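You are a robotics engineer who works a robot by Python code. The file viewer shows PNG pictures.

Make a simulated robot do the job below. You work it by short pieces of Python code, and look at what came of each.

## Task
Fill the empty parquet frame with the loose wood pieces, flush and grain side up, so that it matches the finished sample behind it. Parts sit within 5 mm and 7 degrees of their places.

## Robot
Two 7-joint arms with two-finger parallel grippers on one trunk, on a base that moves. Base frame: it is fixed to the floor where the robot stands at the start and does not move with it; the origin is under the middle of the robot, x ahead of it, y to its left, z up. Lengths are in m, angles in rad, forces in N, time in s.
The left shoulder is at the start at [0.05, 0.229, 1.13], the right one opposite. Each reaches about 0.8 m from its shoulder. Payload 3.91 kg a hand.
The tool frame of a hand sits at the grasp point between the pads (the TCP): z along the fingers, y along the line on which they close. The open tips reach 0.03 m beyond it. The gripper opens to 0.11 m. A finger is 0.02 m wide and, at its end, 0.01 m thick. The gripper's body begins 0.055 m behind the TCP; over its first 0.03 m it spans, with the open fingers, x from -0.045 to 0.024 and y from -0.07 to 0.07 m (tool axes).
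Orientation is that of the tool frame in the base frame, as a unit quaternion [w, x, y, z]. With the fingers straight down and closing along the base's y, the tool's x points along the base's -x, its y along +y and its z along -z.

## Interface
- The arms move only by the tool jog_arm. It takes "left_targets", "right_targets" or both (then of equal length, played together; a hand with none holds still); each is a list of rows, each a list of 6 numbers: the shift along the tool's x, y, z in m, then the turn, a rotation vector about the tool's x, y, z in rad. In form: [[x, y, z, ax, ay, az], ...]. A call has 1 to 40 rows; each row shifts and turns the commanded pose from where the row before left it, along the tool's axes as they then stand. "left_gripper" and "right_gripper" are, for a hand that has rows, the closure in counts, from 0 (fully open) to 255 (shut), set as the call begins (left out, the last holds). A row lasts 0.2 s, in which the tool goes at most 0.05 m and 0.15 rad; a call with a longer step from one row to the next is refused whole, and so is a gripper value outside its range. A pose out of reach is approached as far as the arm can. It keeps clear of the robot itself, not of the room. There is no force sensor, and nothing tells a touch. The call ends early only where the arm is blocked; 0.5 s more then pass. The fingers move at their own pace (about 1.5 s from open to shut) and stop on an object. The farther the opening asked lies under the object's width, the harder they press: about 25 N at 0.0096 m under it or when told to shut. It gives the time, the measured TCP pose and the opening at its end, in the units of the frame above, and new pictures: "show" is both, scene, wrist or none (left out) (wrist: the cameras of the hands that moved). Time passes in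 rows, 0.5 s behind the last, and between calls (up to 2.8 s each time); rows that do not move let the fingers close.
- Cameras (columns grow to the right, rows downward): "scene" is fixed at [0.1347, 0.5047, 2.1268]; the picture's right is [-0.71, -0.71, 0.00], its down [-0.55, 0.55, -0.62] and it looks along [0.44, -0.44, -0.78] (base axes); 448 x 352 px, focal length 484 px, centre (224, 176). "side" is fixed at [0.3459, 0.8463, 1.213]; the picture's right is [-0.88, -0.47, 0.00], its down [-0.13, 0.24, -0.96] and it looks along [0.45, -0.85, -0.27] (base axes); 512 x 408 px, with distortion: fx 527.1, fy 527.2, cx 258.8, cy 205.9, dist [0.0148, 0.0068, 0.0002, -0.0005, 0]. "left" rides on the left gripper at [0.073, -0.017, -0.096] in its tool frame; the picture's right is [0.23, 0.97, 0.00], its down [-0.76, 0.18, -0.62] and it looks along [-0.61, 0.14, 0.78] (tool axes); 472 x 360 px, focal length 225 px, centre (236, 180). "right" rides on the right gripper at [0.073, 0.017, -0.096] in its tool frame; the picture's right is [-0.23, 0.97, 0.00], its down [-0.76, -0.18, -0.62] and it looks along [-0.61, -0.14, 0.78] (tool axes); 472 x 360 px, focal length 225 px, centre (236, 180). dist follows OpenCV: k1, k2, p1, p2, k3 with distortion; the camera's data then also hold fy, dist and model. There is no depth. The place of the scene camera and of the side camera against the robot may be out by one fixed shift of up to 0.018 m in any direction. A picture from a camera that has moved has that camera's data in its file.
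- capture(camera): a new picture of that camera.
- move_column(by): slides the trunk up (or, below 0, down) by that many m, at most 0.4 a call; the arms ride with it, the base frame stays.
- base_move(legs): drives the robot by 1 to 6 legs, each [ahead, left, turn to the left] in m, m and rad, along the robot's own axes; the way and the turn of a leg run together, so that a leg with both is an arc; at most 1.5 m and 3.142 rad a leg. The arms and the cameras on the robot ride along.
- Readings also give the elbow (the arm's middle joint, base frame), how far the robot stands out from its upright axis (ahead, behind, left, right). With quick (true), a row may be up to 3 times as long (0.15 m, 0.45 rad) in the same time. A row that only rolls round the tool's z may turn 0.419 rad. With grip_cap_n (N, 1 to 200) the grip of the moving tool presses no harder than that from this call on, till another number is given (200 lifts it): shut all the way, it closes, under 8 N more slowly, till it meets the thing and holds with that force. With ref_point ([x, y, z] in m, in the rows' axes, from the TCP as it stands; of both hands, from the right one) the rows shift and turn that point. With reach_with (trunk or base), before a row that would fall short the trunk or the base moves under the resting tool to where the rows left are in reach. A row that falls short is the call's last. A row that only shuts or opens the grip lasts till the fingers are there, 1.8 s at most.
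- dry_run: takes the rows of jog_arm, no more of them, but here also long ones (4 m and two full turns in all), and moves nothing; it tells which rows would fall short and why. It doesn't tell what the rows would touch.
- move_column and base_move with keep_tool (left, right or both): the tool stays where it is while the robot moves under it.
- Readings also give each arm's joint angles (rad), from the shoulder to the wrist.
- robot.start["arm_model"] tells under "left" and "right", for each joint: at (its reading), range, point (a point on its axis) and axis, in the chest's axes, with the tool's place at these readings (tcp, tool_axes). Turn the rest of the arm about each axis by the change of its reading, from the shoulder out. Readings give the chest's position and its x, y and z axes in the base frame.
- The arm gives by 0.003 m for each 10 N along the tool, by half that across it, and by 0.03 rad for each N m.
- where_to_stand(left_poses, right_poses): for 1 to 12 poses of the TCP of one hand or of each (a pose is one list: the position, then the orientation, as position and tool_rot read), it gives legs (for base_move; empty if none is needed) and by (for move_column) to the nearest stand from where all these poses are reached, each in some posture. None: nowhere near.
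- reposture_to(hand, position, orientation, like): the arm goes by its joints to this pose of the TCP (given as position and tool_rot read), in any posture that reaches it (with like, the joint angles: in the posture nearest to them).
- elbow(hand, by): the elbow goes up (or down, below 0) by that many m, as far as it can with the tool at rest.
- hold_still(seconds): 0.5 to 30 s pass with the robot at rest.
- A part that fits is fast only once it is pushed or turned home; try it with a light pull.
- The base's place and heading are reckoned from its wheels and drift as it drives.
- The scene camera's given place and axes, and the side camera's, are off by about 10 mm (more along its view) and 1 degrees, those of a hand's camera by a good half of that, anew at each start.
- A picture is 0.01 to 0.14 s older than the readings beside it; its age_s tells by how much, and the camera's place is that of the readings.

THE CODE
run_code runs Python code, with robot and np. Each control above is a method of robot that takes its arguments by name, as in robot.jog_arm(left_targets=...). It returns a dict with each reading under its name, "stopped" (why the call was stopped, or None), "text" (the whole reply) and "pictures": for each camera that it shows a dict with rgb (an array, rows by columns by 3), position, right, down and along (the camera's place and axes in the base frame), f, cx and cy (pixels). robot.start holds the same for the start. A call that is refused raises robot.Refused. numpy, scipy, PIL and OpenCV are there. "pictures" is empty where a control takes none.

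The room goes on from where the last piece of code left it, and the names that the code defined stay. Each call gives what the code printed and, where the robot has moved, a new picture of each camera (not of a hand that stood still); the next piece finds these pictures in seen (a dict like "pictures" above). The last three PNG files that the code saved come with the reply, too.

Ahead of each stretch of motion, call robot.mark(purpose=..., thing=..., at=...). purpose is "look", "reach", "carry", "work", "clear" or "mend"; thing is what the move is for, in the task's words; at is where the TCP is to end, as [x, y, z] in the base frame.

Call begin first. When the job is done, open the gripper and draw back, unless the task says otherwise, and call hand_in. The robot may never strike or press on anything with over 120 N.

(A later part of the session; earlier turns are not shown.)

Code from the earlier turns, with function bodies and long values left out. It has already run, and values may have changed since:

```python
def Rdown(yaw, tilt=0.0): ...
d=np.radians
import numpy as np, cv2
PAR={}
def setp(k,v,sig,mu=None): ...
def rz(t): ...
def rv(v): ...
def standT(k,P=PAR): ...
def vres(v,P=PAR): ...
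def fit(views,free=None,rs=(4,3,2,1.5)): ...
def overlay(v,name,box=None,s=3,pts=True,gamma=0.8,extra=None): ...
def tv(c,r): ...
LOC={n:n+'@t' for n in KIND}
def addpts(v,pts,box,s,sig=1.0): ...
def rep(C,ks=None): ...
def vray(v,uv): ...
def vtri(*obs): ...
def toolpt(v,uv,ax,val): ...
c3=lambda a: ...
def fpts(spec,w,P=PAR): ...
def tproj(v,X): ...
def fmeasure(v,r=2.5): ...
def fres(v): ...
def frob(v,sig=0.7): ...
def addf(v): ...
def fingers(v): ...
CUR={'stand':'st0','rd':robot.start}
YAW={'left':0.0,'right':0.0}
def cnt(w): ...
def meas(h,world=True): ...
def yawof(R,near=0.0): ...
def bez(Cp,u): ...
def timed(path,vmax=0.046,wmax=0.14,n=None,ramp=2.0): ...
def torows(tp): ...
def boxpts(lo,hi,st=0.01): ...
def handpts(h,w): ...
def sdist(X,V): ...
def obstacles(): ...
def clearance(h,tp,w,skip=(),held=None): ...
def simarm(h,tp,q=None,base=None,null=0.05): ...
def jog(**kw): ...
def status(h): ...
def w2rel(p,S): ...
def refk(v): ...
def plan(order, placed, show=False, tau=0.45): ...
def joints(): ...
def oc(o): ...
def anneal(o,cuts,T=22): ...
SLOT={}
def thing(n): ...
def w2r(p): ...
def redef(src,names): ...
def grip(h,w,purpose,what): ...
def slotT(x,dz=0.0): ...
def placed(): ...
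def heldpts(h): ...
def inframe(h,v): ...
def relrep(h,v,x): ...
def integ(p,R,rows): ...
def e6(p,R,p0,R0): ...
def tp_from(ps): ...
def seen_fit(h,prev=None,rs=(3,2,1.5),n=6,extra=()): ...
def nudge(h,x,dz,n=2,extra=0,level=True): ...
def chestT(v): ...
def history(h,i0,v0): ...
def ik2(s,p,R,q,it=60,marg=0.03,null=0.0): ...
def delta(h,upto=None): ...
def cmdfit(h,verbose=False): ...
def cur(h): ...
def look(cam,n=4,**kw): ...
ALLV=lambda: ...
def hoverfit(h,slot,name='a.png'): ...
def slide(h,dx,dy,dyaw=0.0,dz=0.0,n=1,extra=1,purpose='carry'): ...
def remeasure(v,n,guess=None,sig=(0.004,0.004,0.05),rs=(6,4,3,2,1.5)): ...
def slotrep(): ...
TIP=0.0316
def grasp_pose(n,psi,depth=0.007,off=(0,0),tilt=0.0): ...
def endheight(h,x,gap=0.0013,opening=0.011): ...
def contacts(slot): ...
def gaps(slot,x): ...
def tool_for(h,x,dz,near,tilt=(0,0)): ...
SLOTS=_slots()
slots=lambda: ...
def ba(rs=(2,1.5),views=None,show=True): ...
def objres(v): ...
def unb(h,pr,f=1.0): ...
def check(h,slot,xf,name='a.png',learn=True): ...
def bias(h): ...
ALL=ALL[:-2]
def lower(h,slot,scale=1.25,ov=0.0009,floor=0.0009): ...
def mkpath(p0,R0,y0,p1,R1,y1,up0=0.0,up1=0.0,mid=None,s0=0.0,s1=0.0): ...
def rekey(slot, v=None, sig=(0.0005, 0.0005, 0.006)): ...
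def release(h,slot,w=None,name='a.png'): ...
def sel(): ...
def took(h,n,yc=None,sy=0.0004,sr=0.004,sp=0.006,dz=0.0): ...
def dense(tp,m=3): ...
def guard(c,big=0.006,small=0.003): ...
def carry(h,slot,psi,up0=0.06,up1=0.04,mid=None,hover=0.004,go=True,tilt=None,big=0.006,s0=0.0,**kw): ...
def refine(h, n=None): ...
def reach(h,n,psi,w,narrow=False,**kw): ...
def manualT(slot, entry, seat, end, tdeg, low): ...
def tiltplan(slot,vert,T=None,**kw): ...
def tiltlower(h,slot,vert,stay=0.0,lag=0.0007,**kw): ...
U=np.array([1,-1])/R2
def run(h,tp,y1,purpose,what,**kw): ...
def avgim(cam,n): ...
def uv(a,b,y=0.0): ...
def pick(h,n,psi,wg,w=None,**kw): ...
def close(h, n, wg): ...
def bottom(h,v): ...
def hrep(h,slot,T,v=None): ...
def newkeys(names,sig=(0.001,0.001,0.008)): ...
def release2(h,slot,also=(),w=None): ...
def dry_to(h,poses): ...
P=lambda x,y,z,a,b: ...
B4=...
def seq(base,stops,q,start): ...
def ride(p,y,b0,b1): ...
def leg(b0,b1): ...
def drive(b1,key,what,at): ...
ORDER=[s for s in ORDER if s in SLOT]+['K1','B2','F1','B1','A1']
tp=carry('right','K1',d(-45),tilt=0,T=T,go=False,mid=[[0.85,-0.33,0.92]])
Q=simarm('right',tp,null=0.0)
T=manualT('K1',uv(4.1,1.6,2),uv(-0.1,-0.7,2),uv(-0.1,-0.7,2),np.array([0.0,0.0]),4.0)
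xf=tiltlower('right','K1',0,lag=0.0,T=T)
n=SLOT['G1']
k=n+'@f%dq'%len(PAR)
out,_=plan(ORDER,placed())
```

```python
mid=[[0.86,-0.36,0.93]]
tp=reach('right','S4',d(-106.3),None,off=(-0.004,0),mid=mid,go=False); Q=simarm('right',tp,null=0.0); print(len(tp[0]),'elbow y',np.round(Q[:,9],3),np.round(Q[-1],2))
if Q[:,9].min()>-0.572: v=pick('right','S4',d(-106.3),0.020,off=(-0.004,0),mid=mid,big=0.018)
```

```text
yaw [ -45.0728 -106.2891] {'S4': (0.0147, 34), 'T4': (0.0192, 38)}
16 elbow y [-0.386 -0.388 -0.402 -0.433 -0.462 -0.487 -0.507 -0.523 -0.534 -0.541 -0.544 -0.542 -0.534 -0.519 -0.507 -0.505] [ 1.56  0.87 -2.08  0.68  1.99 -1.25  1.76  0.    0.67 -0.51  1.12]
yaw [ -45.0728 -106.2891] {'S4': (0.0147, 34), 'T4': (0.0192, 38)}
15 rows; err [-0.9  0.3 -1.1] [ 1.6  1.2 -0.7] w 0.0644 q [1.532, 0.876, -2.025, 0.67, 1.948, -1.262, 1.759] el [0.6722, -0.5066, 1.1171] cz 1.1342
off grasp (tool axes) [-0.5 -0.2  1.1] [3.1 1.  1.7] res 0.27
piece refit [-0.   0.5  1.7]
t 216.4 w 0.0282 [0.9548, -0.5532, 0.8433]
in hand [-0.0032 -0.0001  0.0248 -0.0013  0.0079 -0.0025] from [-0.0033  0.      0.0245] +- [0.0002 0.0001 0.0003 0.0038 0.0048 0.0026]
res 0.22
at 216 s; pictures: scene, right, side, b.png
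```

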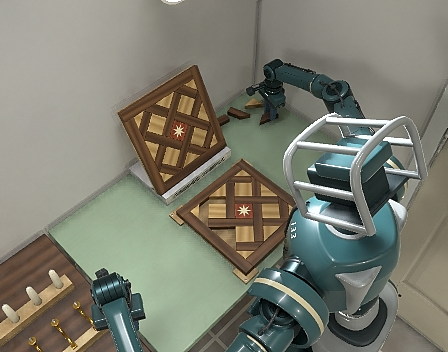

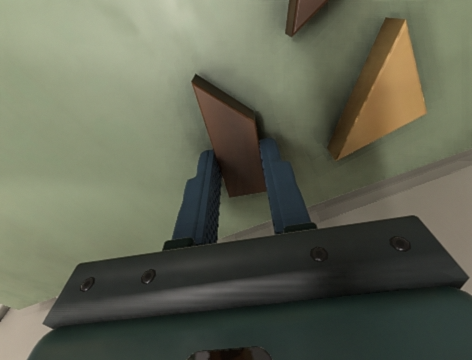

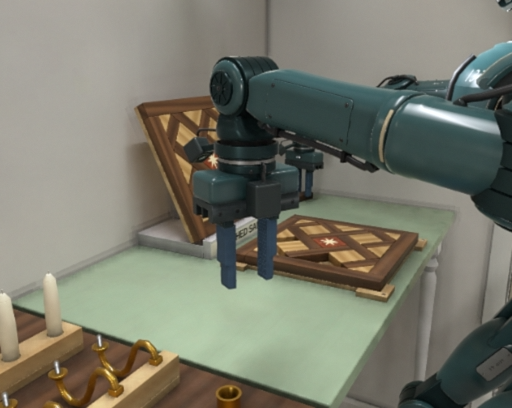

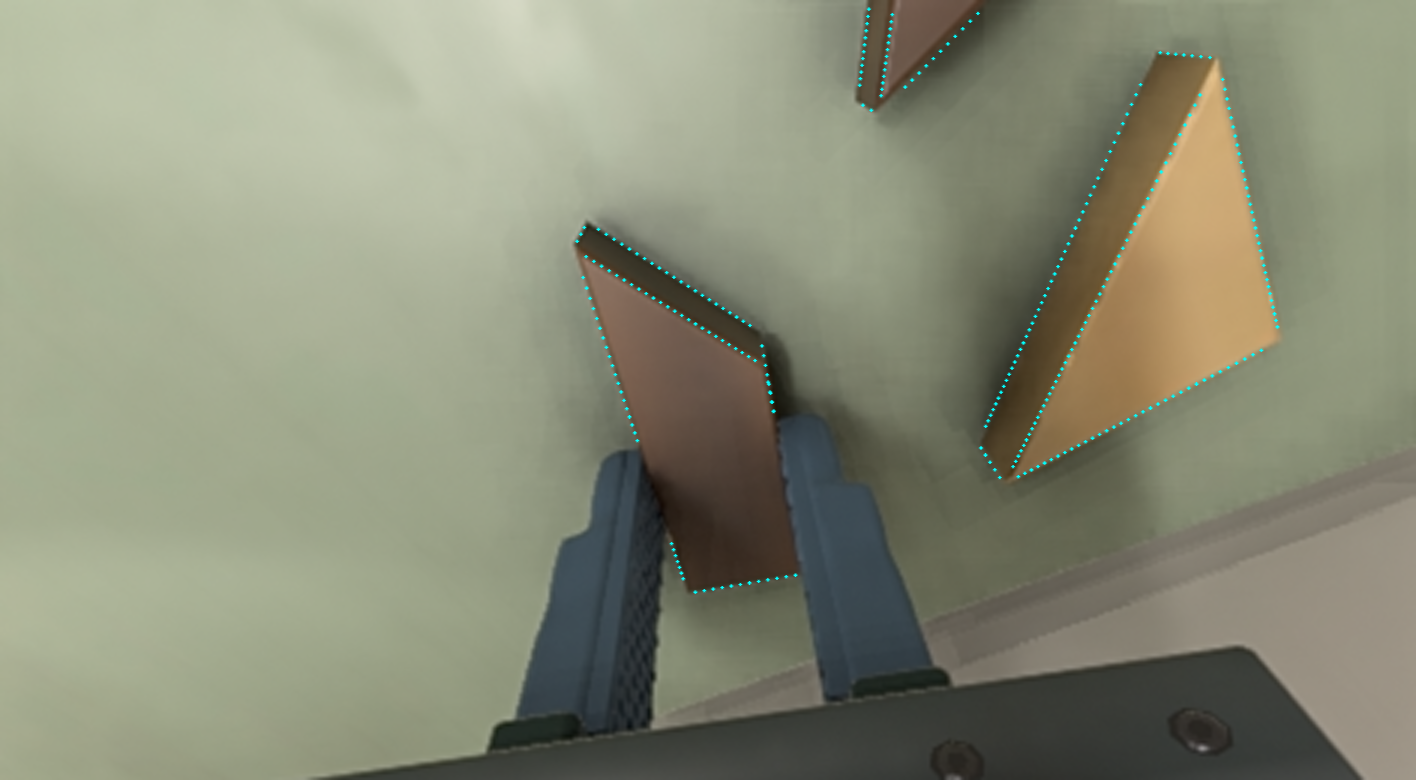

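```python
T=manualT('B2',uv(-1.9,1.6,4),uv(0.9,-0.6,4),uv(0.7,-0.8,4),np.array([0.0,3.2]),2.2)
tp=carry('right','B2',d(-45),tilt=0,T=T,go=False); Q=simarm('right',tp,null=0.0); print(np.round(Q[:,9],3),np.round(Q[-1],2))
if Q[:,9].min()>-0.572:
    r=carry('right','B2',d(-45),tilt=0,T=T,big=0.018)
    if r is not None and not r['stopped']:
        v=hoverfit('right','B2'); refine('right'); hrep('right','B2',T); objres(v); print(PAR[v['id']])
```

```text
corner heights [-2.2 -1.1  1.1  1.1]
   x1 {'G1': [2.8, 3.4], 'K2': [2.8, 3.1], 'A2': [3.3, 3.0], 'w1': [-1.4, -1.3], 'w5': [-0.1, -0.1]}
   x2 {'G1': [-0.0, 0.6], 'K2': [0.6, 0.9], 'A2': [1.1, 0.8], 'w1': [2.1, 2.3], 'w5': [2.7, 2.7]}
   xf {'G1': [0.2, 0.8], 'K2': [0.4, 0.7], 'A2': [0.9, 0.6], 'w1': [2.1, 2.3], 'w5': [2.5, 2.5]}
yaw [-106.2891  -45.0335] {'L4': (0.01, 45), 'Q4': (0.01, 45), 'S3': (0.0117, 45), 'frame1': (0.0126, 45), 'frame5': (0.0129, 45), 'S5': (0.017, 0)}
[-0.505 -0.508 -0.521 -0.539 -0.549 -0.553 -0.553 -0.549 -0.539 -0.525 -0.505 -0.48  -0.448 -0.412 -0.375 -0.353 -0.351] [ 1.74  0.33 -1.97  2.    1.56 -1.14  2.59  0.    0.73 -0.35  1.18]
yaw [-106.2891  -45.0335] {'L4': (0.01, 45), 'Q4': (0.01, 45), 'S3': (0.0117, 45), 'frame1': (0.0126, 45), 'frame5': (0.0129, 45), 'S5': (0.017, 0)}
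16 rows; err [ 0.3  1.2 -0.7] [ 0.7  6.7 -4. ] w 0.0282 q [1.773, 0.318, -2.0, 1.998, 1.59, -1.112, 2.587] el [0.7255, -0.3485, 1.1832] cz 1.1324
in hand [-0.0031 -0.0001  0.0248 -0.0004  0.0045 -0.0023] res held 0.37 rest 0.33
[[ 0.8  0.3 -0.7  0.6  5.  -2.8]]
G3 [ 1.1 -0.8 -3.9]; F3 [ 0.5 -0.3 -2.5]; B0 [ 0.4 -0.5 -0. ]; K3 [ 1.6 -0.6  3.4]; G2 [ 1.6 -1.5 -2.3]; A0 [ 0.6 -0.5  4.8]; K0 [ 0.  -1.3  2.1]; G0 [ 0.2 -0.8 -0.8]; C [ 0.9 -1.3  6.7]; A3 [ 1.8  0.3 -9. ]; B3 [ 0.2 -1.7 -6. ]; G1 [ 0.1 -0.3 21.5]; K2 [ 0.5 -1.2  8.9]; F2 [ 1.  -1.5  0.2]; A2 [-0.4 -0.7 -3.7]; F0 [ 0.1 -0.6  2.2]; K1 [-0.1 -1.   4. ]
bottom off entry [ 0.57  0.43 -2.79] U,V [0.1  0.71] corner heights [3.7 4.7 6.9 7.1] {'G1': [2.8, 3.4], 'K2': [3.6, 4.0], 'A2': [4.1, 3.9], 'w1': [-1.9, -1.8], 'w5': [-0.1, -0.1]}
edge misfit px: G2 12 0.23; G1 22 0.34; K2 31 0.20; F2 23 0.21; A2 39 0.32; K1 9 0.28
[ 0.0005 -0.0004  0.0005 -0.0006  0.      0.0005]
at 220 s; pictures: scene, right, side, a.png
```

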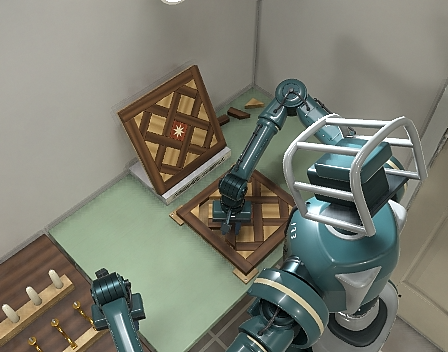

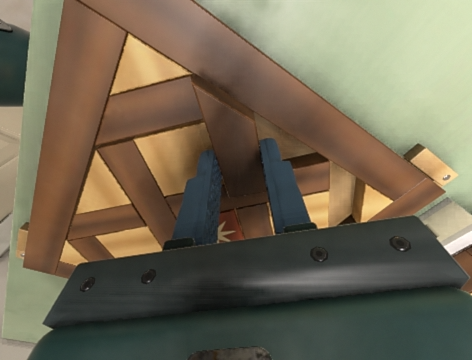

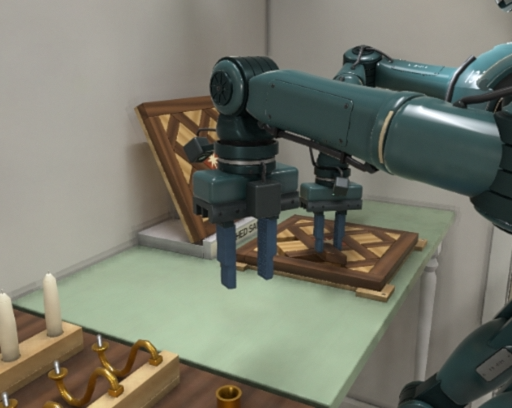

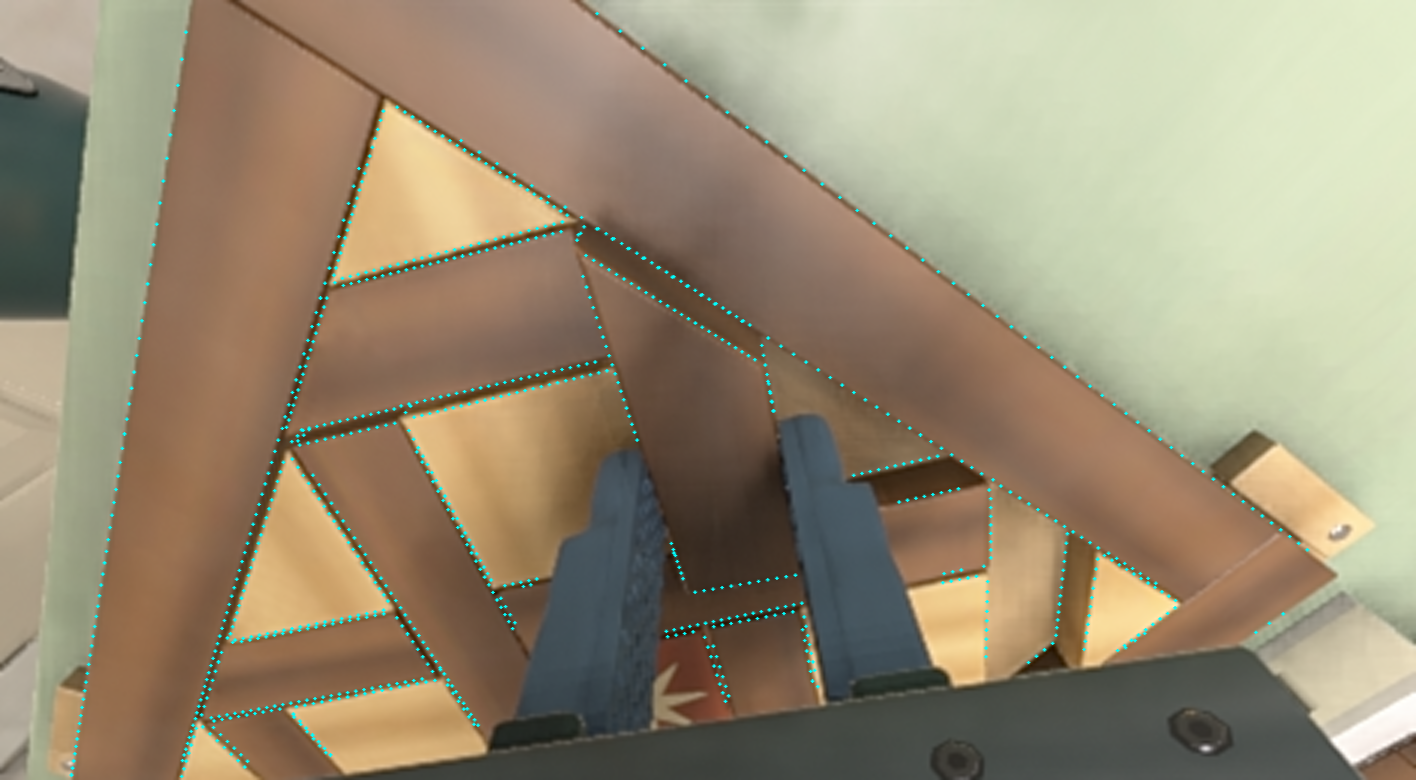

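```python
T=manualT('B2',uv(-1.7,1.2,5),uv(0.6,-0.8,5),uv(0.5,-0.9,5),np.array([0.0,3.2]),2.2)
xf=tiltlower('right','B2',0,lag=0.0,T=T); e=check('right','B2',xf)
```

```text
corner heights [-2.2 -1.1  1.1  1.1]
   x1 {'G1': [2.7, 3.2], 'K2': [2.6, 2.8], 'A2': [2.9, 2.6], 'w1': [-1.0, -0.8], 'w5': [0.1, 0.1]}
   x2 {'G1': [0.4, 0.9], 'K2': [0.6, 0.8], 'A2': [0.9, 0.6], 'w1': [2.0, 2.2], 'w5': [2.4, 2.4]}
   xf {'G1': [0.5, 1.0], 'K2': [0.5, 0.7], 'A2': [0.8, 0.5], 'w1': [2.0, 2.2], 'w5': [2.3, 2.3]}
end height 0.0082
10 rows; err [-1.2 -0.3  0.3] [ 3.7 -0.6 -2.9] w 0.0282 q [1.752, 0.283, -2.025, 1.972, 1.578, -1.134, 2.597] el [0.7327, -0.3347, 1.1801] cz 1.1324
res held 0.50 rest 0.32
piece off target mm/mrad [-0.28 -0.89 -3.71] above floor 9.19 tilt [-0.7 -2.7]
[[-0.3 -0.9  0.3  2.5 -0.6 -3.7]]
{'G1': [0.0, 0.6], 'K2': [-0.5, -0.1], 'A2': [0.0, -0.1], 'w1': [2.9, 2.9], 'w5': [2.7, 2.7]}
at 222 s; pictures: scene, right, side, a.png
```

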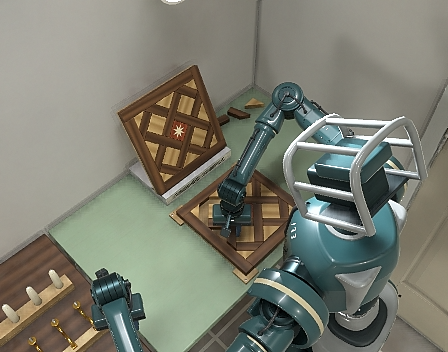

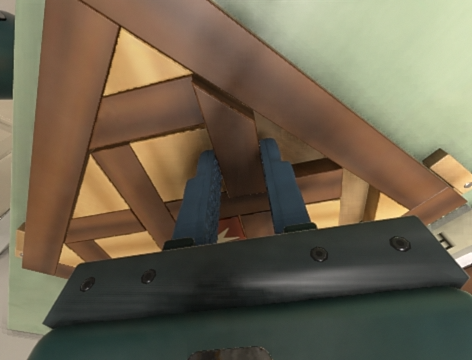

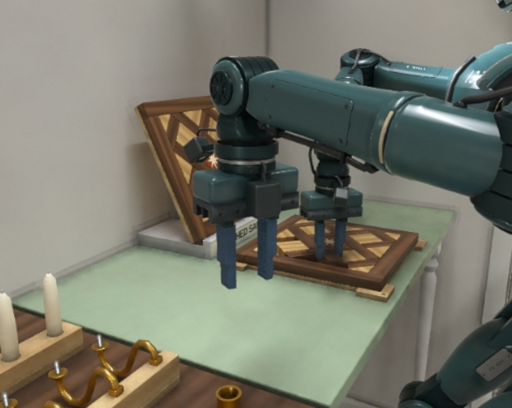

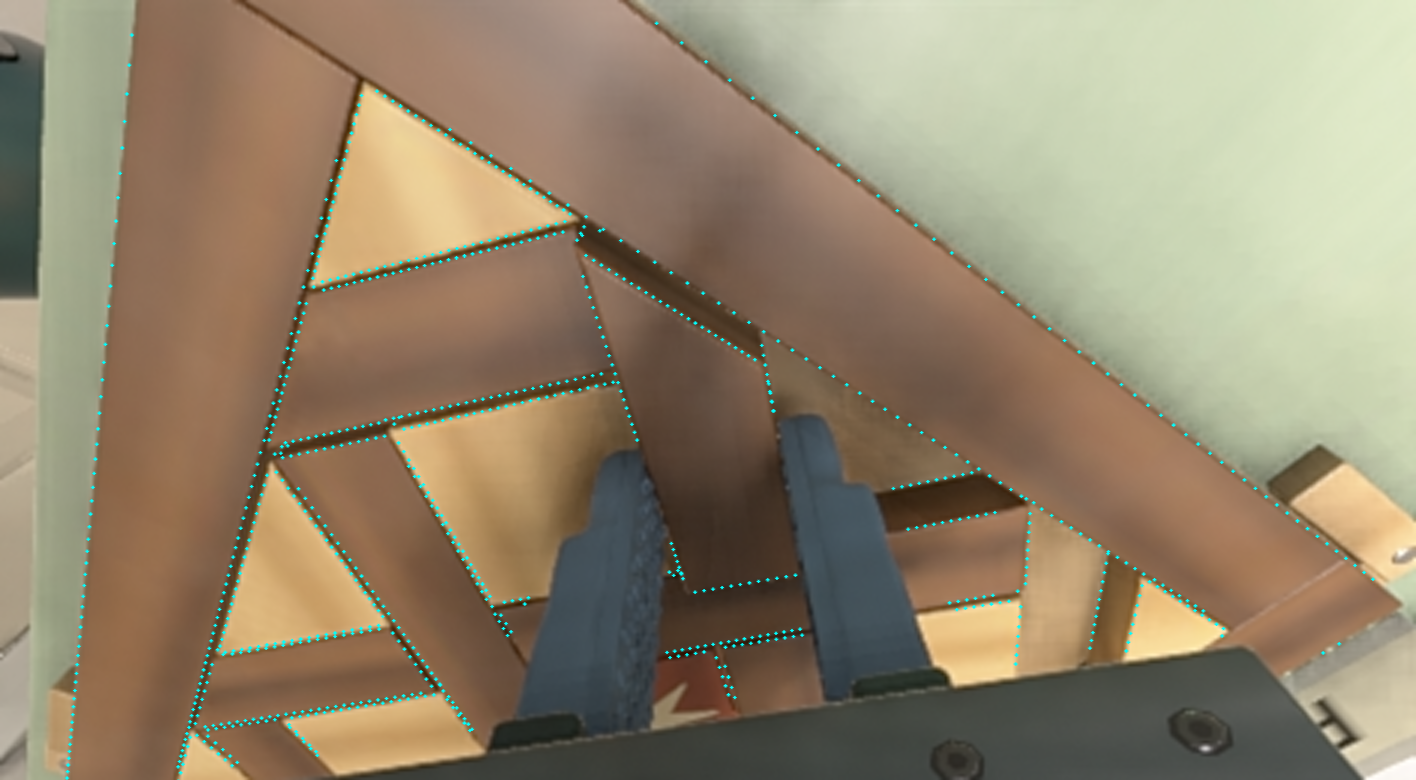

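```python
v=release2('right','B2',also=('G2','K1'))
out,_=plan(ORDER,placed()); print({k:round(float(out[k][2]),2) for k in out})
for s in('F1','B1','A1'): print(s,gaps(s,SLOTS[s][1]),np.round((out[s][1]-SLOTS[s][1])*1000,1))
```

```text
t 222.8 w 0.038 [0.6882, -0.0671, 0.8613]
B2 moved on release [ 0.26  0.47 -0.65]
edge misfit px: G2 15 0.23; G1 22 0.15; K2 31 0.17; F2 23 0.09; A2 68 0.16; K1 7 0.16; B2 27 0.22
G3 [ 1.1 -0.8 -3.9]; F3 [ 0.5 -0.3 -2.5]; B0 [ 0.4 -0.5 -0. ]; K3 [ 1.6 -0.6  3.4]; G2 [ 1.1 -1.2 -2. ]; A0 [ 0.6 -0.5  4.8]; K0 [ 0.  -1.3  2.1]; G0 [ 0.2 -0.8 -0.8]; C [ 0.9 -1.3  6.7]; A3 [ 1.8  0.3 -9. ]; B3 [ 0.2 -1.7 -6. ]; G1 [ 0.2 -0.5 20.6]; K2 [ 0.2 -1.2  8. ]; F2 [ 1.  -1.5  0.2]; A2 [-0.7 -1.   2.7]; F0 [ 0.1 -0.6  2.2]; K1 [-0.2 -0.9  3.8]; B2 [-0.3 -1.4  0.6]
{'F1': 0.96, 'B1': 0.76, 'A1': 0.83}
F1 {'G1': [0.1, 1.2], 'B2': [2.2, 2.2], 'w1': [1.0, 1.0]} [-0.5 -0.2  0.7]
B1 {'G0': [1.4, 1.4], 'F0': [1.4, 1.5], 'K1': [0.4, 0.6], 'w0': [1.0, 1.0], 'w4': [1.7, 1.7]} [ 0.6 -0.9 -2.8]
A1 {'G1': [0.9, 1.5], 'K1': [1.6, 1.8], 'w0': [1.2, 1.2], 'w1': [1.0, 1.0], 'w4': [1.0, 1.0]} [ 0.  -0.1 -1.6]
at 223 s; pictures: scene, right, side, a.png
```

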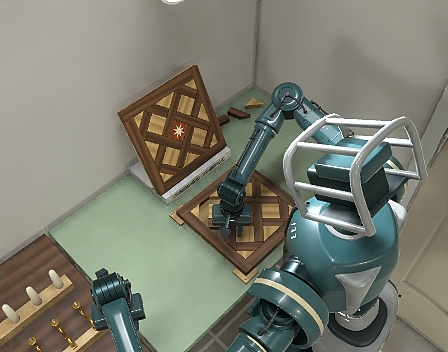

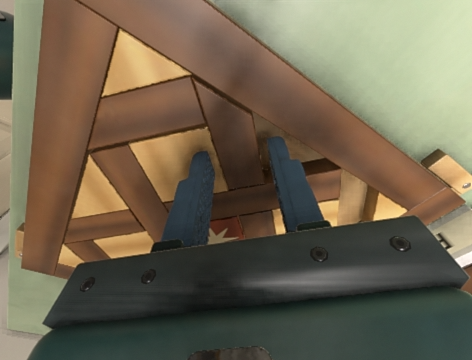

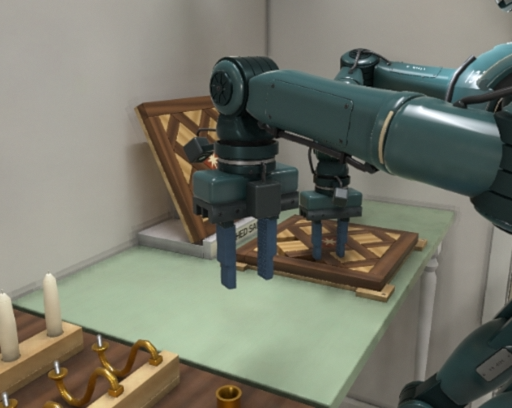

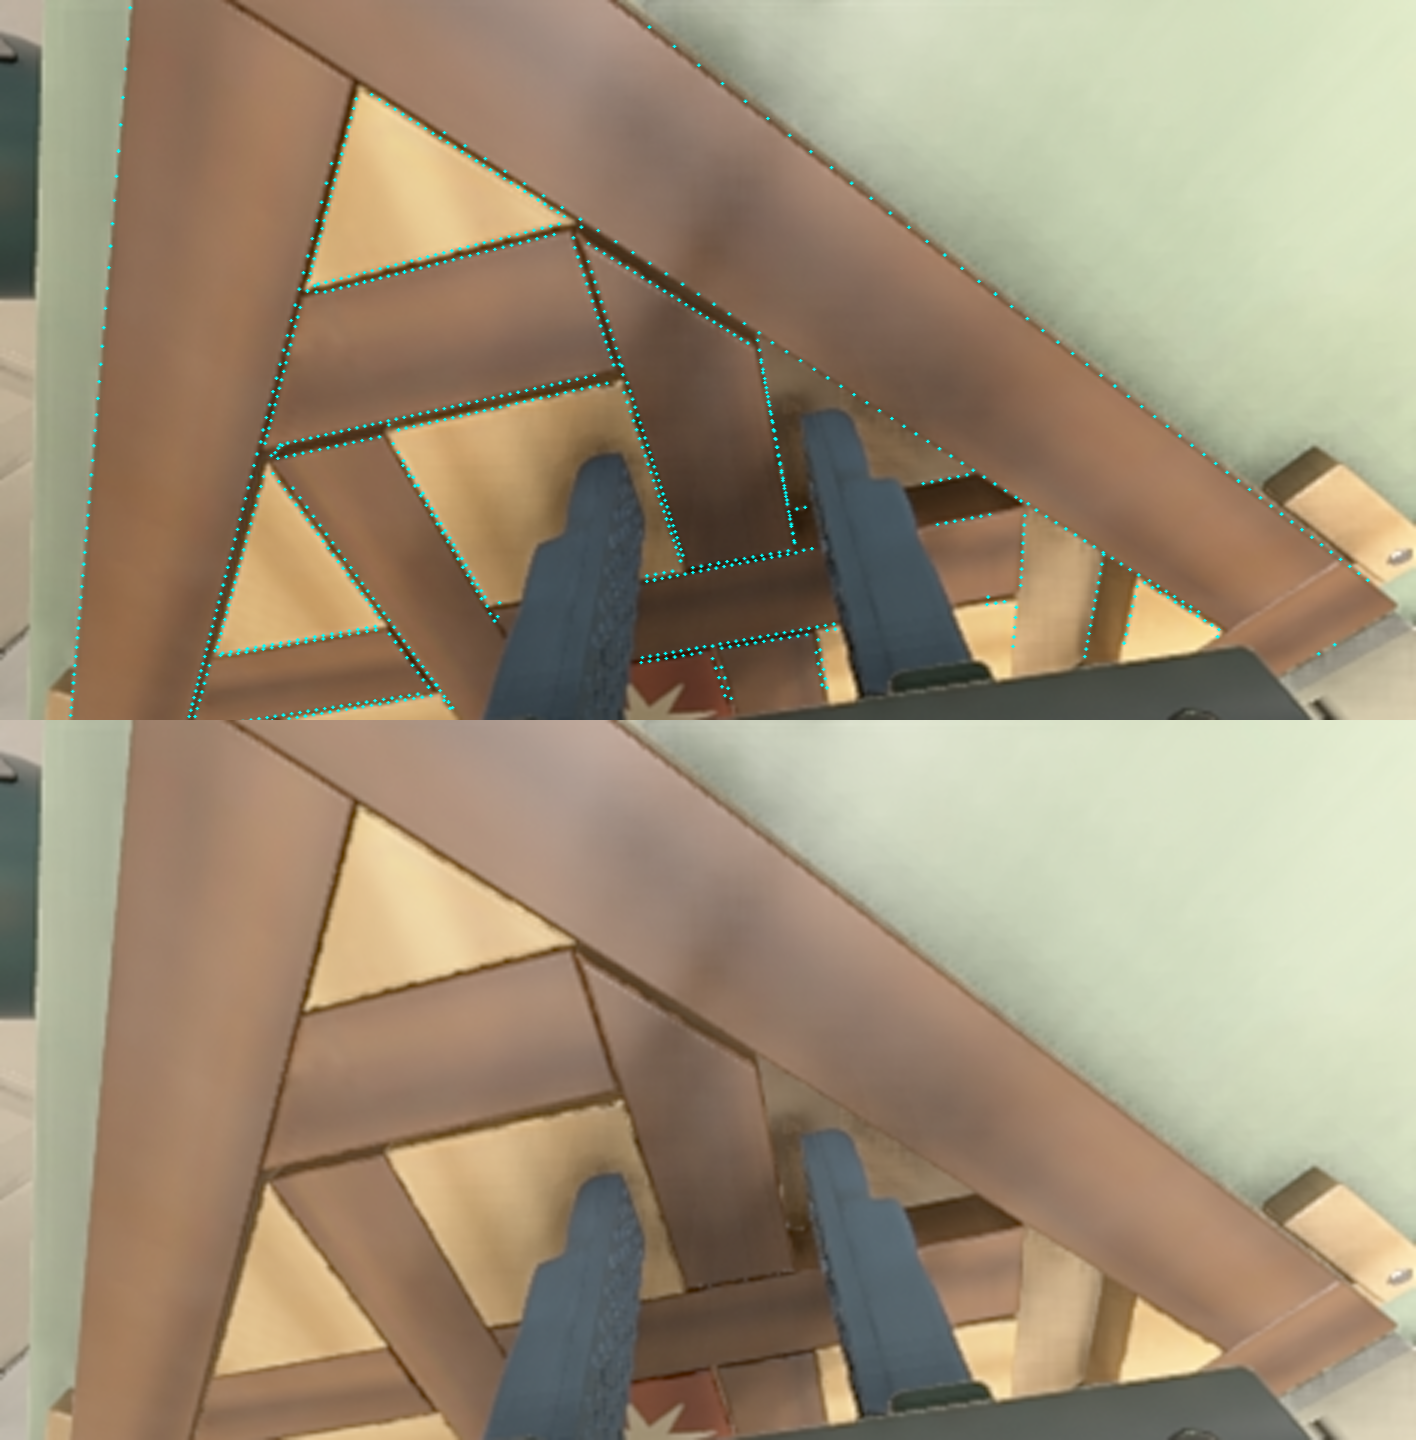

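```python
def ext(n,psi,w,tl,off=(0,0)):
    p,R,y=grasp_pose(n,d(psi),depth=0.006,off=off,tilt=d(tl)); X=handpts('right',w); X=np.vstack(X) if isinstance(X,(list,tuple)) else X; W=X@R.T+p
    i=W[:,0].argmax(); j=W[:,1].argmin(); c=clearance('right',tp_from([(p,R),(p,R)]),w)
    print(n,psi,tl,'xmax %.4f'%W[i,0],np.round(X[i],3),'ymin %.4f'%W[j,1],np.round(X[j],3),{k:v[0] for k,v in c.items()})
for tl in(0,-4,-7): ext('T4',53,0.054,tl)
for tl in(0,5,10): ext('S8',80.7,0.044,tl,(-0.004,0))
for tl in(0,5): ext('S5',15.8,0.044,tl,(-0.006,0))
X=handpts('right',0.044); X=np.vstack(X) if isinstance(X,(list,tuple)) else X
for z0,z1 in[(-0.06,-0.05),(-0.085,-0.06),(-0.125,-0.085),(-0.18,-0.125),(-0.3,-0.18)]:
    m=(X[:,2]>=z0)&(X[:,2]<z1)&(X[:,0]<0.055)
    if m.any(): print(z0,z1,np.round(X[m].min(0)[:2],3),np.round(X[m].max(0)[:2],3))
```

```text
T4 53 0 xmax 1.1179 [-0.045 -0.054 -0.12 ] ymin -0.6432 [ 0.098 -0.003 -0.125] {'T4': 0.0069, 'wally': 0.0168, 'wallx': 0.0171}
T4 53 -4 xmax 1.1242 [-0.045 -0.054 -0.12 ] ymin -0.6368 [ 0.098 -0.003 -0.08 ] {'T4': 0.0064, 'wallx': 0.0108}
T4 53 -7 xmax 1.1289 [-0.045 -0.054 -0.12 ] ymin -0.6318 [ 0.098 -0.003 -0.08 ] {'wallx': 0.0061, 'T4': 0.0061}
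S8 80.7 0 xmax 1.1293 [-0.045 -0.054 -0.12 ] ymin -0.5002 [ 0.098 -0.003 -0.125] {'wallx': 0.0057, 'S8': 0.0075}
S8 80.7 5 xmax 1.1281 [-0.045 -0.054 -0.055] ymin -0.5133 [ 0.098 -0.003 -0.125] {'wallx': 0.0069, 'S8': 0.0075}
S8 80.7 10 xmax 1.1268 [-0.045 -0.054 -0.055] ymin -0.5256 [ 0.098 -0.003 -0.125] {'S8': 0.0075, 'wallx': 0.0082}
S5 15.8 0 xmax 1.1114 [-0.045 -0.054 -0.12 ] ymin -0.5340 [ 0.026 -0.054 -0.12 ] {'T4': 0.0065, 'S5': 0.0075, 'S8': 0.0087}
S5 15.8 5 xmax 1.1040 [-0.045 -0.054 -0.055] ymin -0.5376 [ 0.026 -0.054 -0.12 ] {'T4': 0.0057, 'S5': 0.0075, 'S8': 0.0087}
-0.06 -0.05 [-0.045 -0.054] [0.026 0.054]
-0.085 -0.06 [-0.045 -0.054] [0.049 0.054]
-0.125 -0.085 [-0.046 -0.054] [0.049 0.054]
-0.18 -0.125 [-0.046 -0.046] [0.046 0.046]
-0.3 -0.18 [-0.046 -0.046] [0.046 0.046]
at 223 s; pictures: none, as the robot has not moved
```

```python
rd=CUR['rd']; bl=rd['robot x, y, heading']; Rs,ts=standT(CUR['stand']); pb=Rs@np.r_[bl[:2],0]+ts; bM=(pb[0],pb[1],bl[2]+np.arctan2(Rs[1,0],Rs[0,0]))
th=d(35); Sx=np.array([0.538,-0.288]); bR=tuple(Sx-rz(th)[:2,:2]@[0.05,-0.229])+(th,); print(bM,bR,leg(bM,bR))
pH=np.array([0.745,-0.25,0.93]); yH=d(-5)
tp=timed(mkpath(*cur('right'),YAW['right'],pH,Rdown(yH),yH,0.05,0.0),ramp=2.5); td=dense(tp); print(len(tp[0]),clearance('right',(td[0][2:],td[1][2:]),0.038)); Q=simarm('right',tp,null=0.0); print(np.round(Q[-1],2)); print(robot.dry_run(right_targets=torows(tp))['text'])
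st=ride(pH,yH,bM,bR); print(st)
def seq(base,stops,q,start):
    p,y=start; R=Rdown(y)
    for nm,x,yy,z,ps,tl,mid in stops:
        p1=np.array([x,yy,z]); R1=Rdown(d(ps),d(tl)); t_=timed(mkpath(p,R,y,p1,R1,d(ps),0.06,0.045,mid),ramp=2.5); Q=simarm('right',t_,q=q,base=B4(*base),null=0.0); td=dense(t_)
        c=clearance('right',(td[0][5:-5],td[1][5:-5]),0.05)
        q=Q[-1,:7]; print('%-4s n%2d'%(nm,len(t_[0])),np.round(q,2),'err %.4f'%Q[:,7].max(),'q4 %.2f..%.2f |q7| %.2f elbow ymin %.3f z %.2f'%(Q[:,3].min(),Q[:,3].max(),np.abs(Q[:,6]).max(),Q[:,9].min(),Q[-1,10]),{k:v[0] for k,v in c.items() if k in('panel','stand','wallx','wally')}); p,y,R=p1,d(ps),R1
m1=[[0.84,-0.42,0.93]]; m2=[[0.82,-0.30,0.93],[0.93,-0.47,0.93]]
seq(bR,[('T4',1.049,-0.561,0.844,53,-4,m1),('F1',0.719,-0.057,0.862,0,-4,m1),('S8',1.066,-0.405,0.844,80.7,0,m2),('B1',0.81,-0.128,0.862,45,0,m2[::-1]),('S5',1.055,-0.475,0.844,15.8,0,[[0.83,-0.44,0.93]]),('A1',0.81,-0.068,0.862,-45,0,[[0.83,-0.44,0.93]])],Q[-1,:7],st)
```

```text
(np.float64(0.3376461926435781), np.float64(-0.10202895992035195), np.float64(0.161579697639723)) (np.float64(0.3656933938611609), np.float64(-0.12909300367537316), np.float64(0.6108652381980153)) [0.0159, -0.0359, 0.4493]
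10 {'frame1': (0.0097, 0), 'Q4': (0.0097, 0), 'S4': (0.0097, 0), 'S3': (0.0159, 0)}
[ 1.95  0.94 -2.06  2.14  1.67 -1.3   1.38  0.    0.65 -0.52  1.2 ]
every row is in reach
(array([ 0.7969, -0.0855,  0.93  ]), np.float64(0.3620190779585758))
T4   n17 [ 1.73  1.34 -2.39  0.67  2.07 -1.24 -1.08] err 0.0001 q4 0.67..2.22 |q7| 1.39 elbow ymin -0.562 z 1.13 {'wallx': 0.0178}
F1   n19 [ 1.98  0.61 -2.32  2.2   1.63 -0.94  2.03] err 0.0001 q4 0.67..2.34 |q7| 2.03 elbow ymin -0.561 z 1.22 {'wallx': 0.0148}
S8   n18 [ 1.93  1.23 -2.52  1.04  2.02 -1.13 -1.15] err 0.0001 q4 1.04..2.33 |q7| 2.03 elbow ymin -0.548 z 1.16 {'wallx': 0.0143}
B1   n15 [ 2.08  0.93 -2.47  2.15  1.57 -1.01  0.91] err 0.0001 q4 1.04..2.22 |q7| 1.15 elbow ymin -0.549 z 1.21 {'wallx': 0.0113}
S5   n15 [ 1.97  1.34 -2.54  0.97  2.   -1.16 -0.17] err 0.0001 q4 0.97..2.23 |q7| 0.91 elbow ymin -0.554 z 1.15 {}
A1   n17 [ 2.    0.72 -2.38  2.02  1.67 -0.98  2.53] err 0.0001 q4 0.97..2.18 |q7| 2.53 elbow ymin -0.552 z 1.22 {}
at 223 s; pictures: scene, side
```

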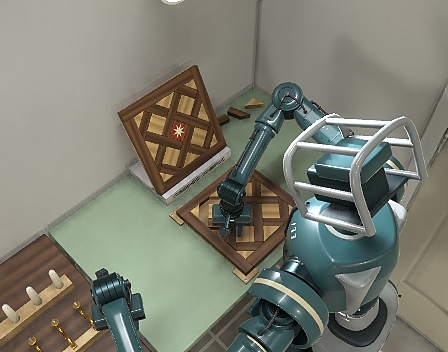

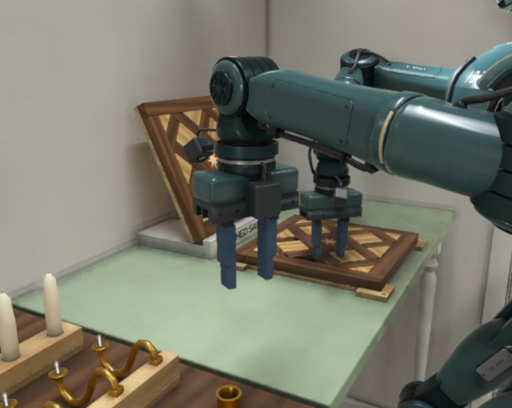

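```python
th=d(32); bR=tuple(Sx-rz(th)[:2,:2]@[0.05,-0.229])+(th,); st=ride(pH,yH,bM,bR); print(bR,st)
r=run('right',tp,yH,'clear',thing('S4'))
if r is not None and not r['stopped']:
    r=drive(bR,'st3',thing('T4'),st[0])
    v=look('right',8); C=fit([v],free=lambda q:q in(v['id'],'st3'),rs=(12,8,5,3,2,1.5)); ALL.append(v); print(PAR['st3'],C['st3'],PAR[v['id']],np.median(np.abs(vres(v)))); refine('right'); objres(v)
    overlay(v,'a.png',(0,0,472,280),3); print(cur('right')[0],meas('right')[0])
```

```text
(np.float64(0.3742460836827748), np.float64(-0.1202929491918387), np.float64(0.5585053606381855)) (array([ 0.8071, -0.0993,  0.93  ]), np.float64(0.30965920039874595))
9 rows; err [-0.1 -2.2 -0.1] [ 4.  -0.2  4.8] w 0.038 q [1.951, 0.948, -2.065, 2.14, 1.663, -1.302, 1.37] el [0.6452, -0.526, 1.1942] cz 1.1325
[0.028, -0.0303, 0.3969] stopped in leg 1: the robot was blocked (the scanner: something stands in the base's way); the commanded pose is now the measured one
time_s: 230.6
left_position: [0.5037, 0.4132, 0.9891]
left_tool_rot: [0.001, 0.995, -0.103, 0.0]
left_width: 0.0386
left_joint angles: [1.527, 1.497, -1.368, 2.011, -1.503, 1.716, -0.159]
left_elbow: [0.2045, 0.4079, 1.1361]
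right_position: [0.8021, -0.1356, 0.9283]
right_tool_rot: [0.0, -0.112, 0.994, 0.001]
right_width: 0.038
right_joint angles: [1.951, 0.946, -2.065, 2.14, 1.663, -1.302, 1.374]
right_elbow: [0.7924, -0.4267, 1.1972]
trunk travel left (down, up): [-0.353, 0.15]
robot x, y, heading: [0.3675, -0.1128, 0.473]
stands out: [0.454, 0.295, 0.597, 0.538]
chest position: [0.3666, -0.1126, 1.1324]
chest axes: [[0.8911, 0.4538, 0.0], [-0.4538, 0.8911, 0.0], [0.0, 0.0, 1.0]]
stopped in leg 1: the robot was blocked (the scanner: something stands in the base's way); the commanded pose is now the measured one
[-0.0018  0.0002  0.0002  0.001 ] [0.0004 0.0007 0.0012 0.0004] [-0.     -0.      0.0002  0.      0.0002 -0.    ] 0.24201093189229217
G3 [ 1.1 -0.8 -4. ]; F3 [ 0.6 -0.3 -1.9]; B0 [ 0.4 -0.5 -0.2]; K3 [ 1.6 -0.6  3.4]; G2 [ 1.1 -1.2 -2. ]; A0 [ 0.7 -0.3  4.9]; K0 [ 0.  -1.3  2.2]; G0 [ 0.2 -1.2 -0.2]; C [ 0.9 -1.4  6.7]; A3 [ 1.8  0.3 -9. ]; B3 [ 0.2 -1.7 -6. ]; G1 [ 0.  -0.3 16.8]; K2 [ 0.2 -1.2  8. ]; F2 [ 1.  -1.5  0.2]; A2 [-0.7 -1.   2.7]; F0 [ 0.1 -0.4  4. ]; K1 [-0.1 -0.7  4.2]; B2 [-0.3 -1.4  0.6]
edge misfit px: G0 28 0.60; G1 72 0.38; F0 24 0.24; K1 60 0.14
[ 0.8003 -0.1347  0.9293] [ 0.8003 -0.1354  0.9293]
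at 231 s; pictures: scene, right, left, side, a.png
```

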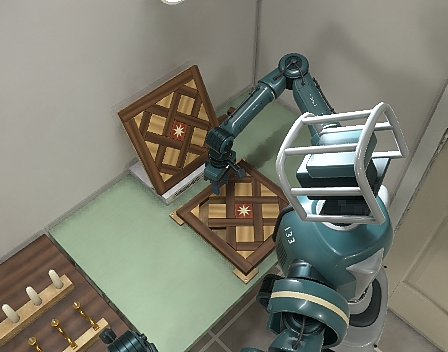

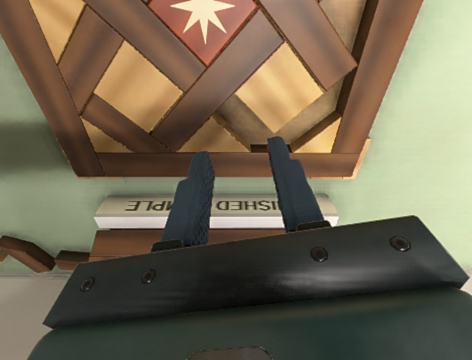

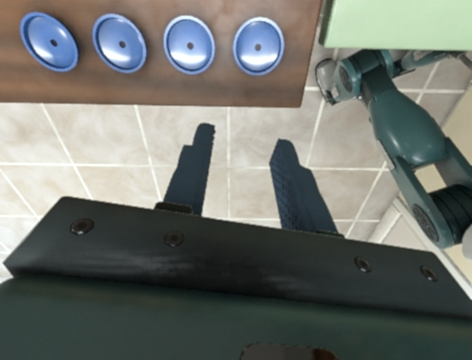

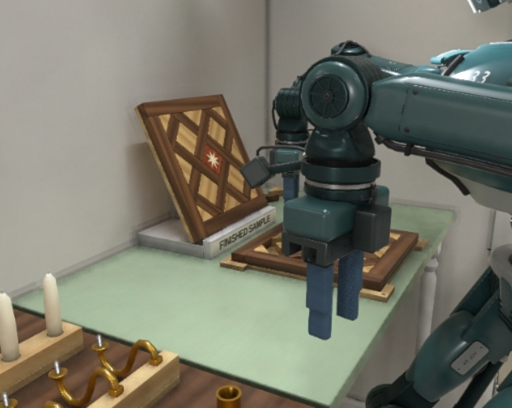

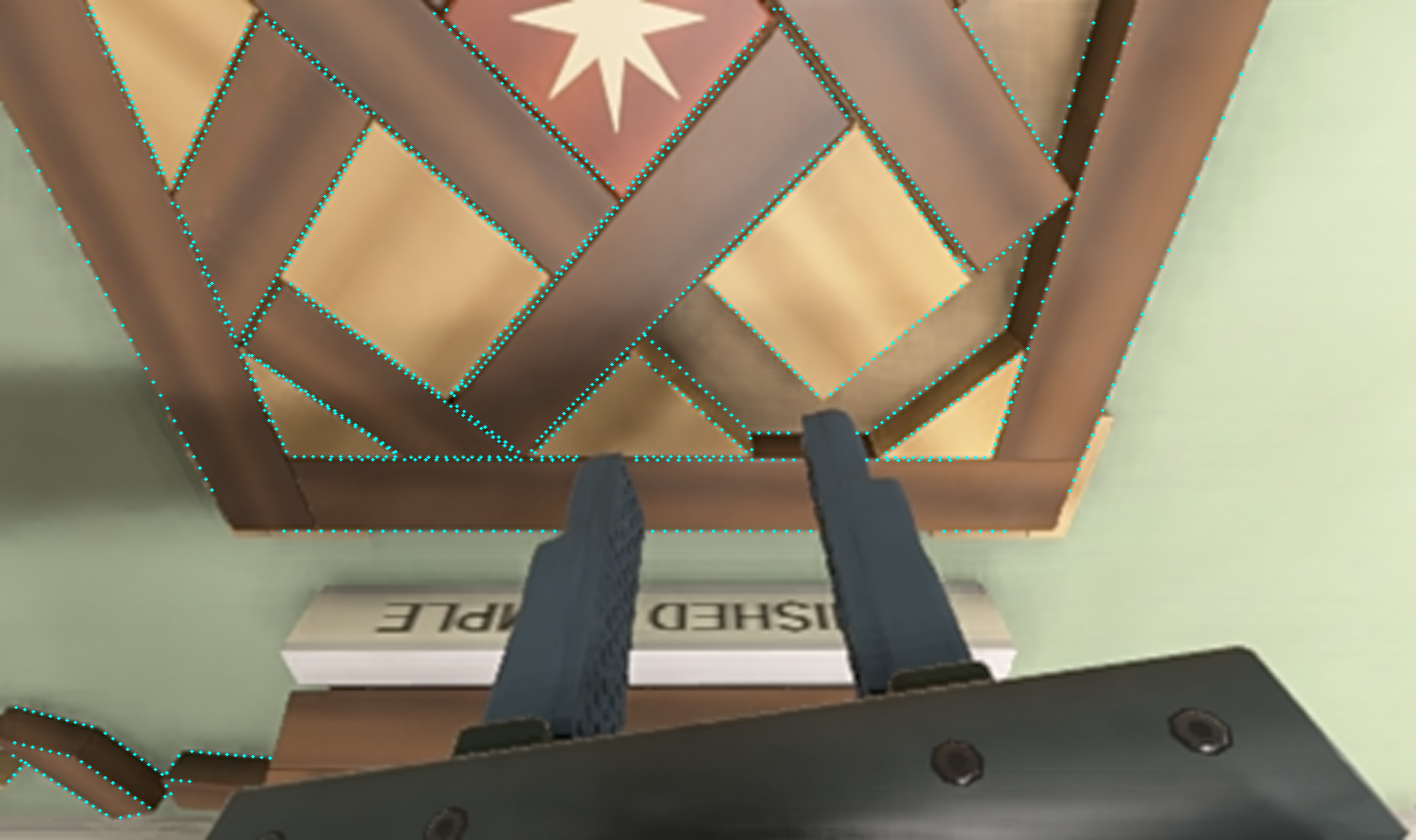

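```python
def grasp_pose(n,psi,depth=0.007,off=(0,0),tilt=0.0,roll=0.0):
    a=PAR[LOC[n]]; y=a[2]+np.round((psi-a[2])/(np.pi/2))*np.pi/2; R=Rdown(y,tilt)@rv(np.array([roll,0,0]))
    tip=np.r_[a[:2]+rz(a[2])[:2,:2]@np.array(off),PAR['z'][0]+PAR['z'][1]-depth]
    return tip-TIP*R[:,2],R,y
X=handpts('right',0.056); X=np.vstack(X) if isinstance(X,(list,tuple)) else X
for tl,ro in((-3,0),(-3,3),(-3,4),(-3,5),(-2,4)):
    tp=reach('right','T4',d(53),0.056,mid=[[0.84,-0.42,0.93]],tilt=d(tl),roll=d(ro),depth=0.007,go=False); Q=simarm('right',tp,null=0.0)
    W=np.vstack([X@tp[1][i].as_matrix().T+tp[0][i] for i in range(len(tp[0]))])
    print(tl,ro,len(tp[0]),np.round(Q[-1],2),'elbow y %.3f'%Q[:,9].min(),'xmax %.3f ymin %.3f'%(W[:,0].max(),W[:,1].min()),robot.dry_run(right_targets=torows(tp))['text'][:90])
print(np.round(tp[0][::2],3))
```

```text
yaw [12.9336 52.7671] {'T4': (0.0071, 38), 'wallx': (0.0123, 38)}
-3 0 16 [ 1.44  1.03 -2.16  0.31  2.19 -1.32 -1.23  0.    0.78 -0.45  1.1 ] elbow y -0.562 xmax 1.123 ymin -0.638 every row is in reach
yaw [12.9336 52.7671] {'T4': (0.0068, 37), 'wallx': (0.018, 38)}
-3 3 16 [ 1.56  1.13 -2.21  0.55  2.07 -1.22 -1.1   0.    0.77 -0.47  1.12] elbow y -0.562 xmax 1.117 ymin -0.635 every row is in reach
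yaw [12.9336 52.7671] {'T4': (0.0067, 38), 'wallx': (0.0192, 38)}
-3 4 16 [ 1.59  1.16 -2.22  0.61  2.04 -1.19 -1.07  0.    0.76 -0.48  1.12] elbow y -0.562 xmax 1.116 ymin -0.634 every row is in reach
yaw [12.9336 52.7671] {'T4': (0.0065, 38)}
-3 5 16 [ 1.61  1.18 -2.23  0.65  2.01 -1.17 -1.04  0.    0.76 -0.48  1.13] elbow y -0.562 xmax 1.115 ymin -0.633 every row is in reach
yaw [12.9336 52.7671] {'T4': (0.0068, 38)}
-2 4 16 [ 1.59  1.17 -2.23  0.62  2.05 -1.18 -1.08  0.    0.76 -0.48  1.12] elbow y -0.563 xmax 1.115 ymin -0.635 every row is in reach
[[ 0.8   -0.135  0.929]
 [ 0.804 -0.15   0.958]
 [ 0.83  -0.231  0.956]
 [ 0.865 -0.311  0.943]
 [ 0.907 -0.387  0.928]
 [ 0.955 -0.459  0.91 ]
 [ 1.009 -0.525  0.89 ]
 [ 1.046 -0.561  0.852]]
at 231 s; pictures: scene, side
```

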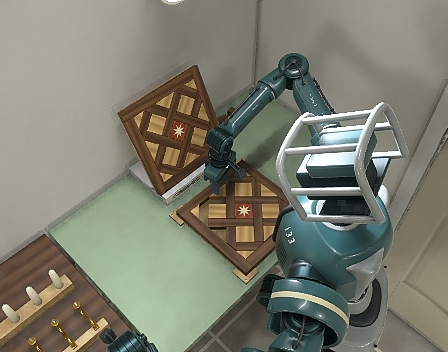

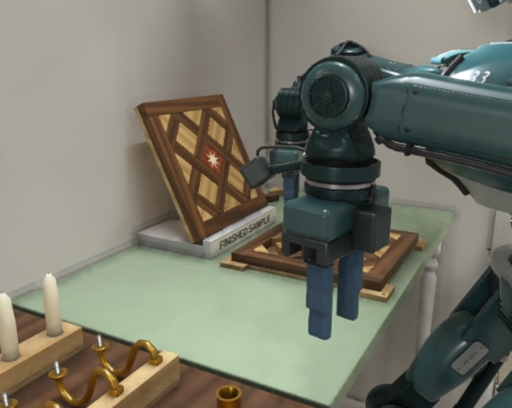

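```python
v=reach('right','T4',d(53),0.056,mid=[[0.84,-0.42,0.94]],up0=0.0,tilt=d(-3),roll=d(3),depth=0.0068,big=0.015)
```

```text
yaw [12.9336 52.7671] {'T4': (0.0068, 37), 'wallx': (0.018, 38)}
15 rows; err [ 1.5  0.3 -0.7] [-1.8 -0.5  0.7] w 0.0564 q [1.503, 1.15, -2.061, 0.562, 1.963, -1.237, -1.084] el [0.7662, -0.4772, 1.115] cz 1.133
off grasp (tool axes) [-1.  -0.2  1.2] [ 2.5 -0.  -0. ] res 0.30
at 234 s; pictures: scene, right, side, b.png
```

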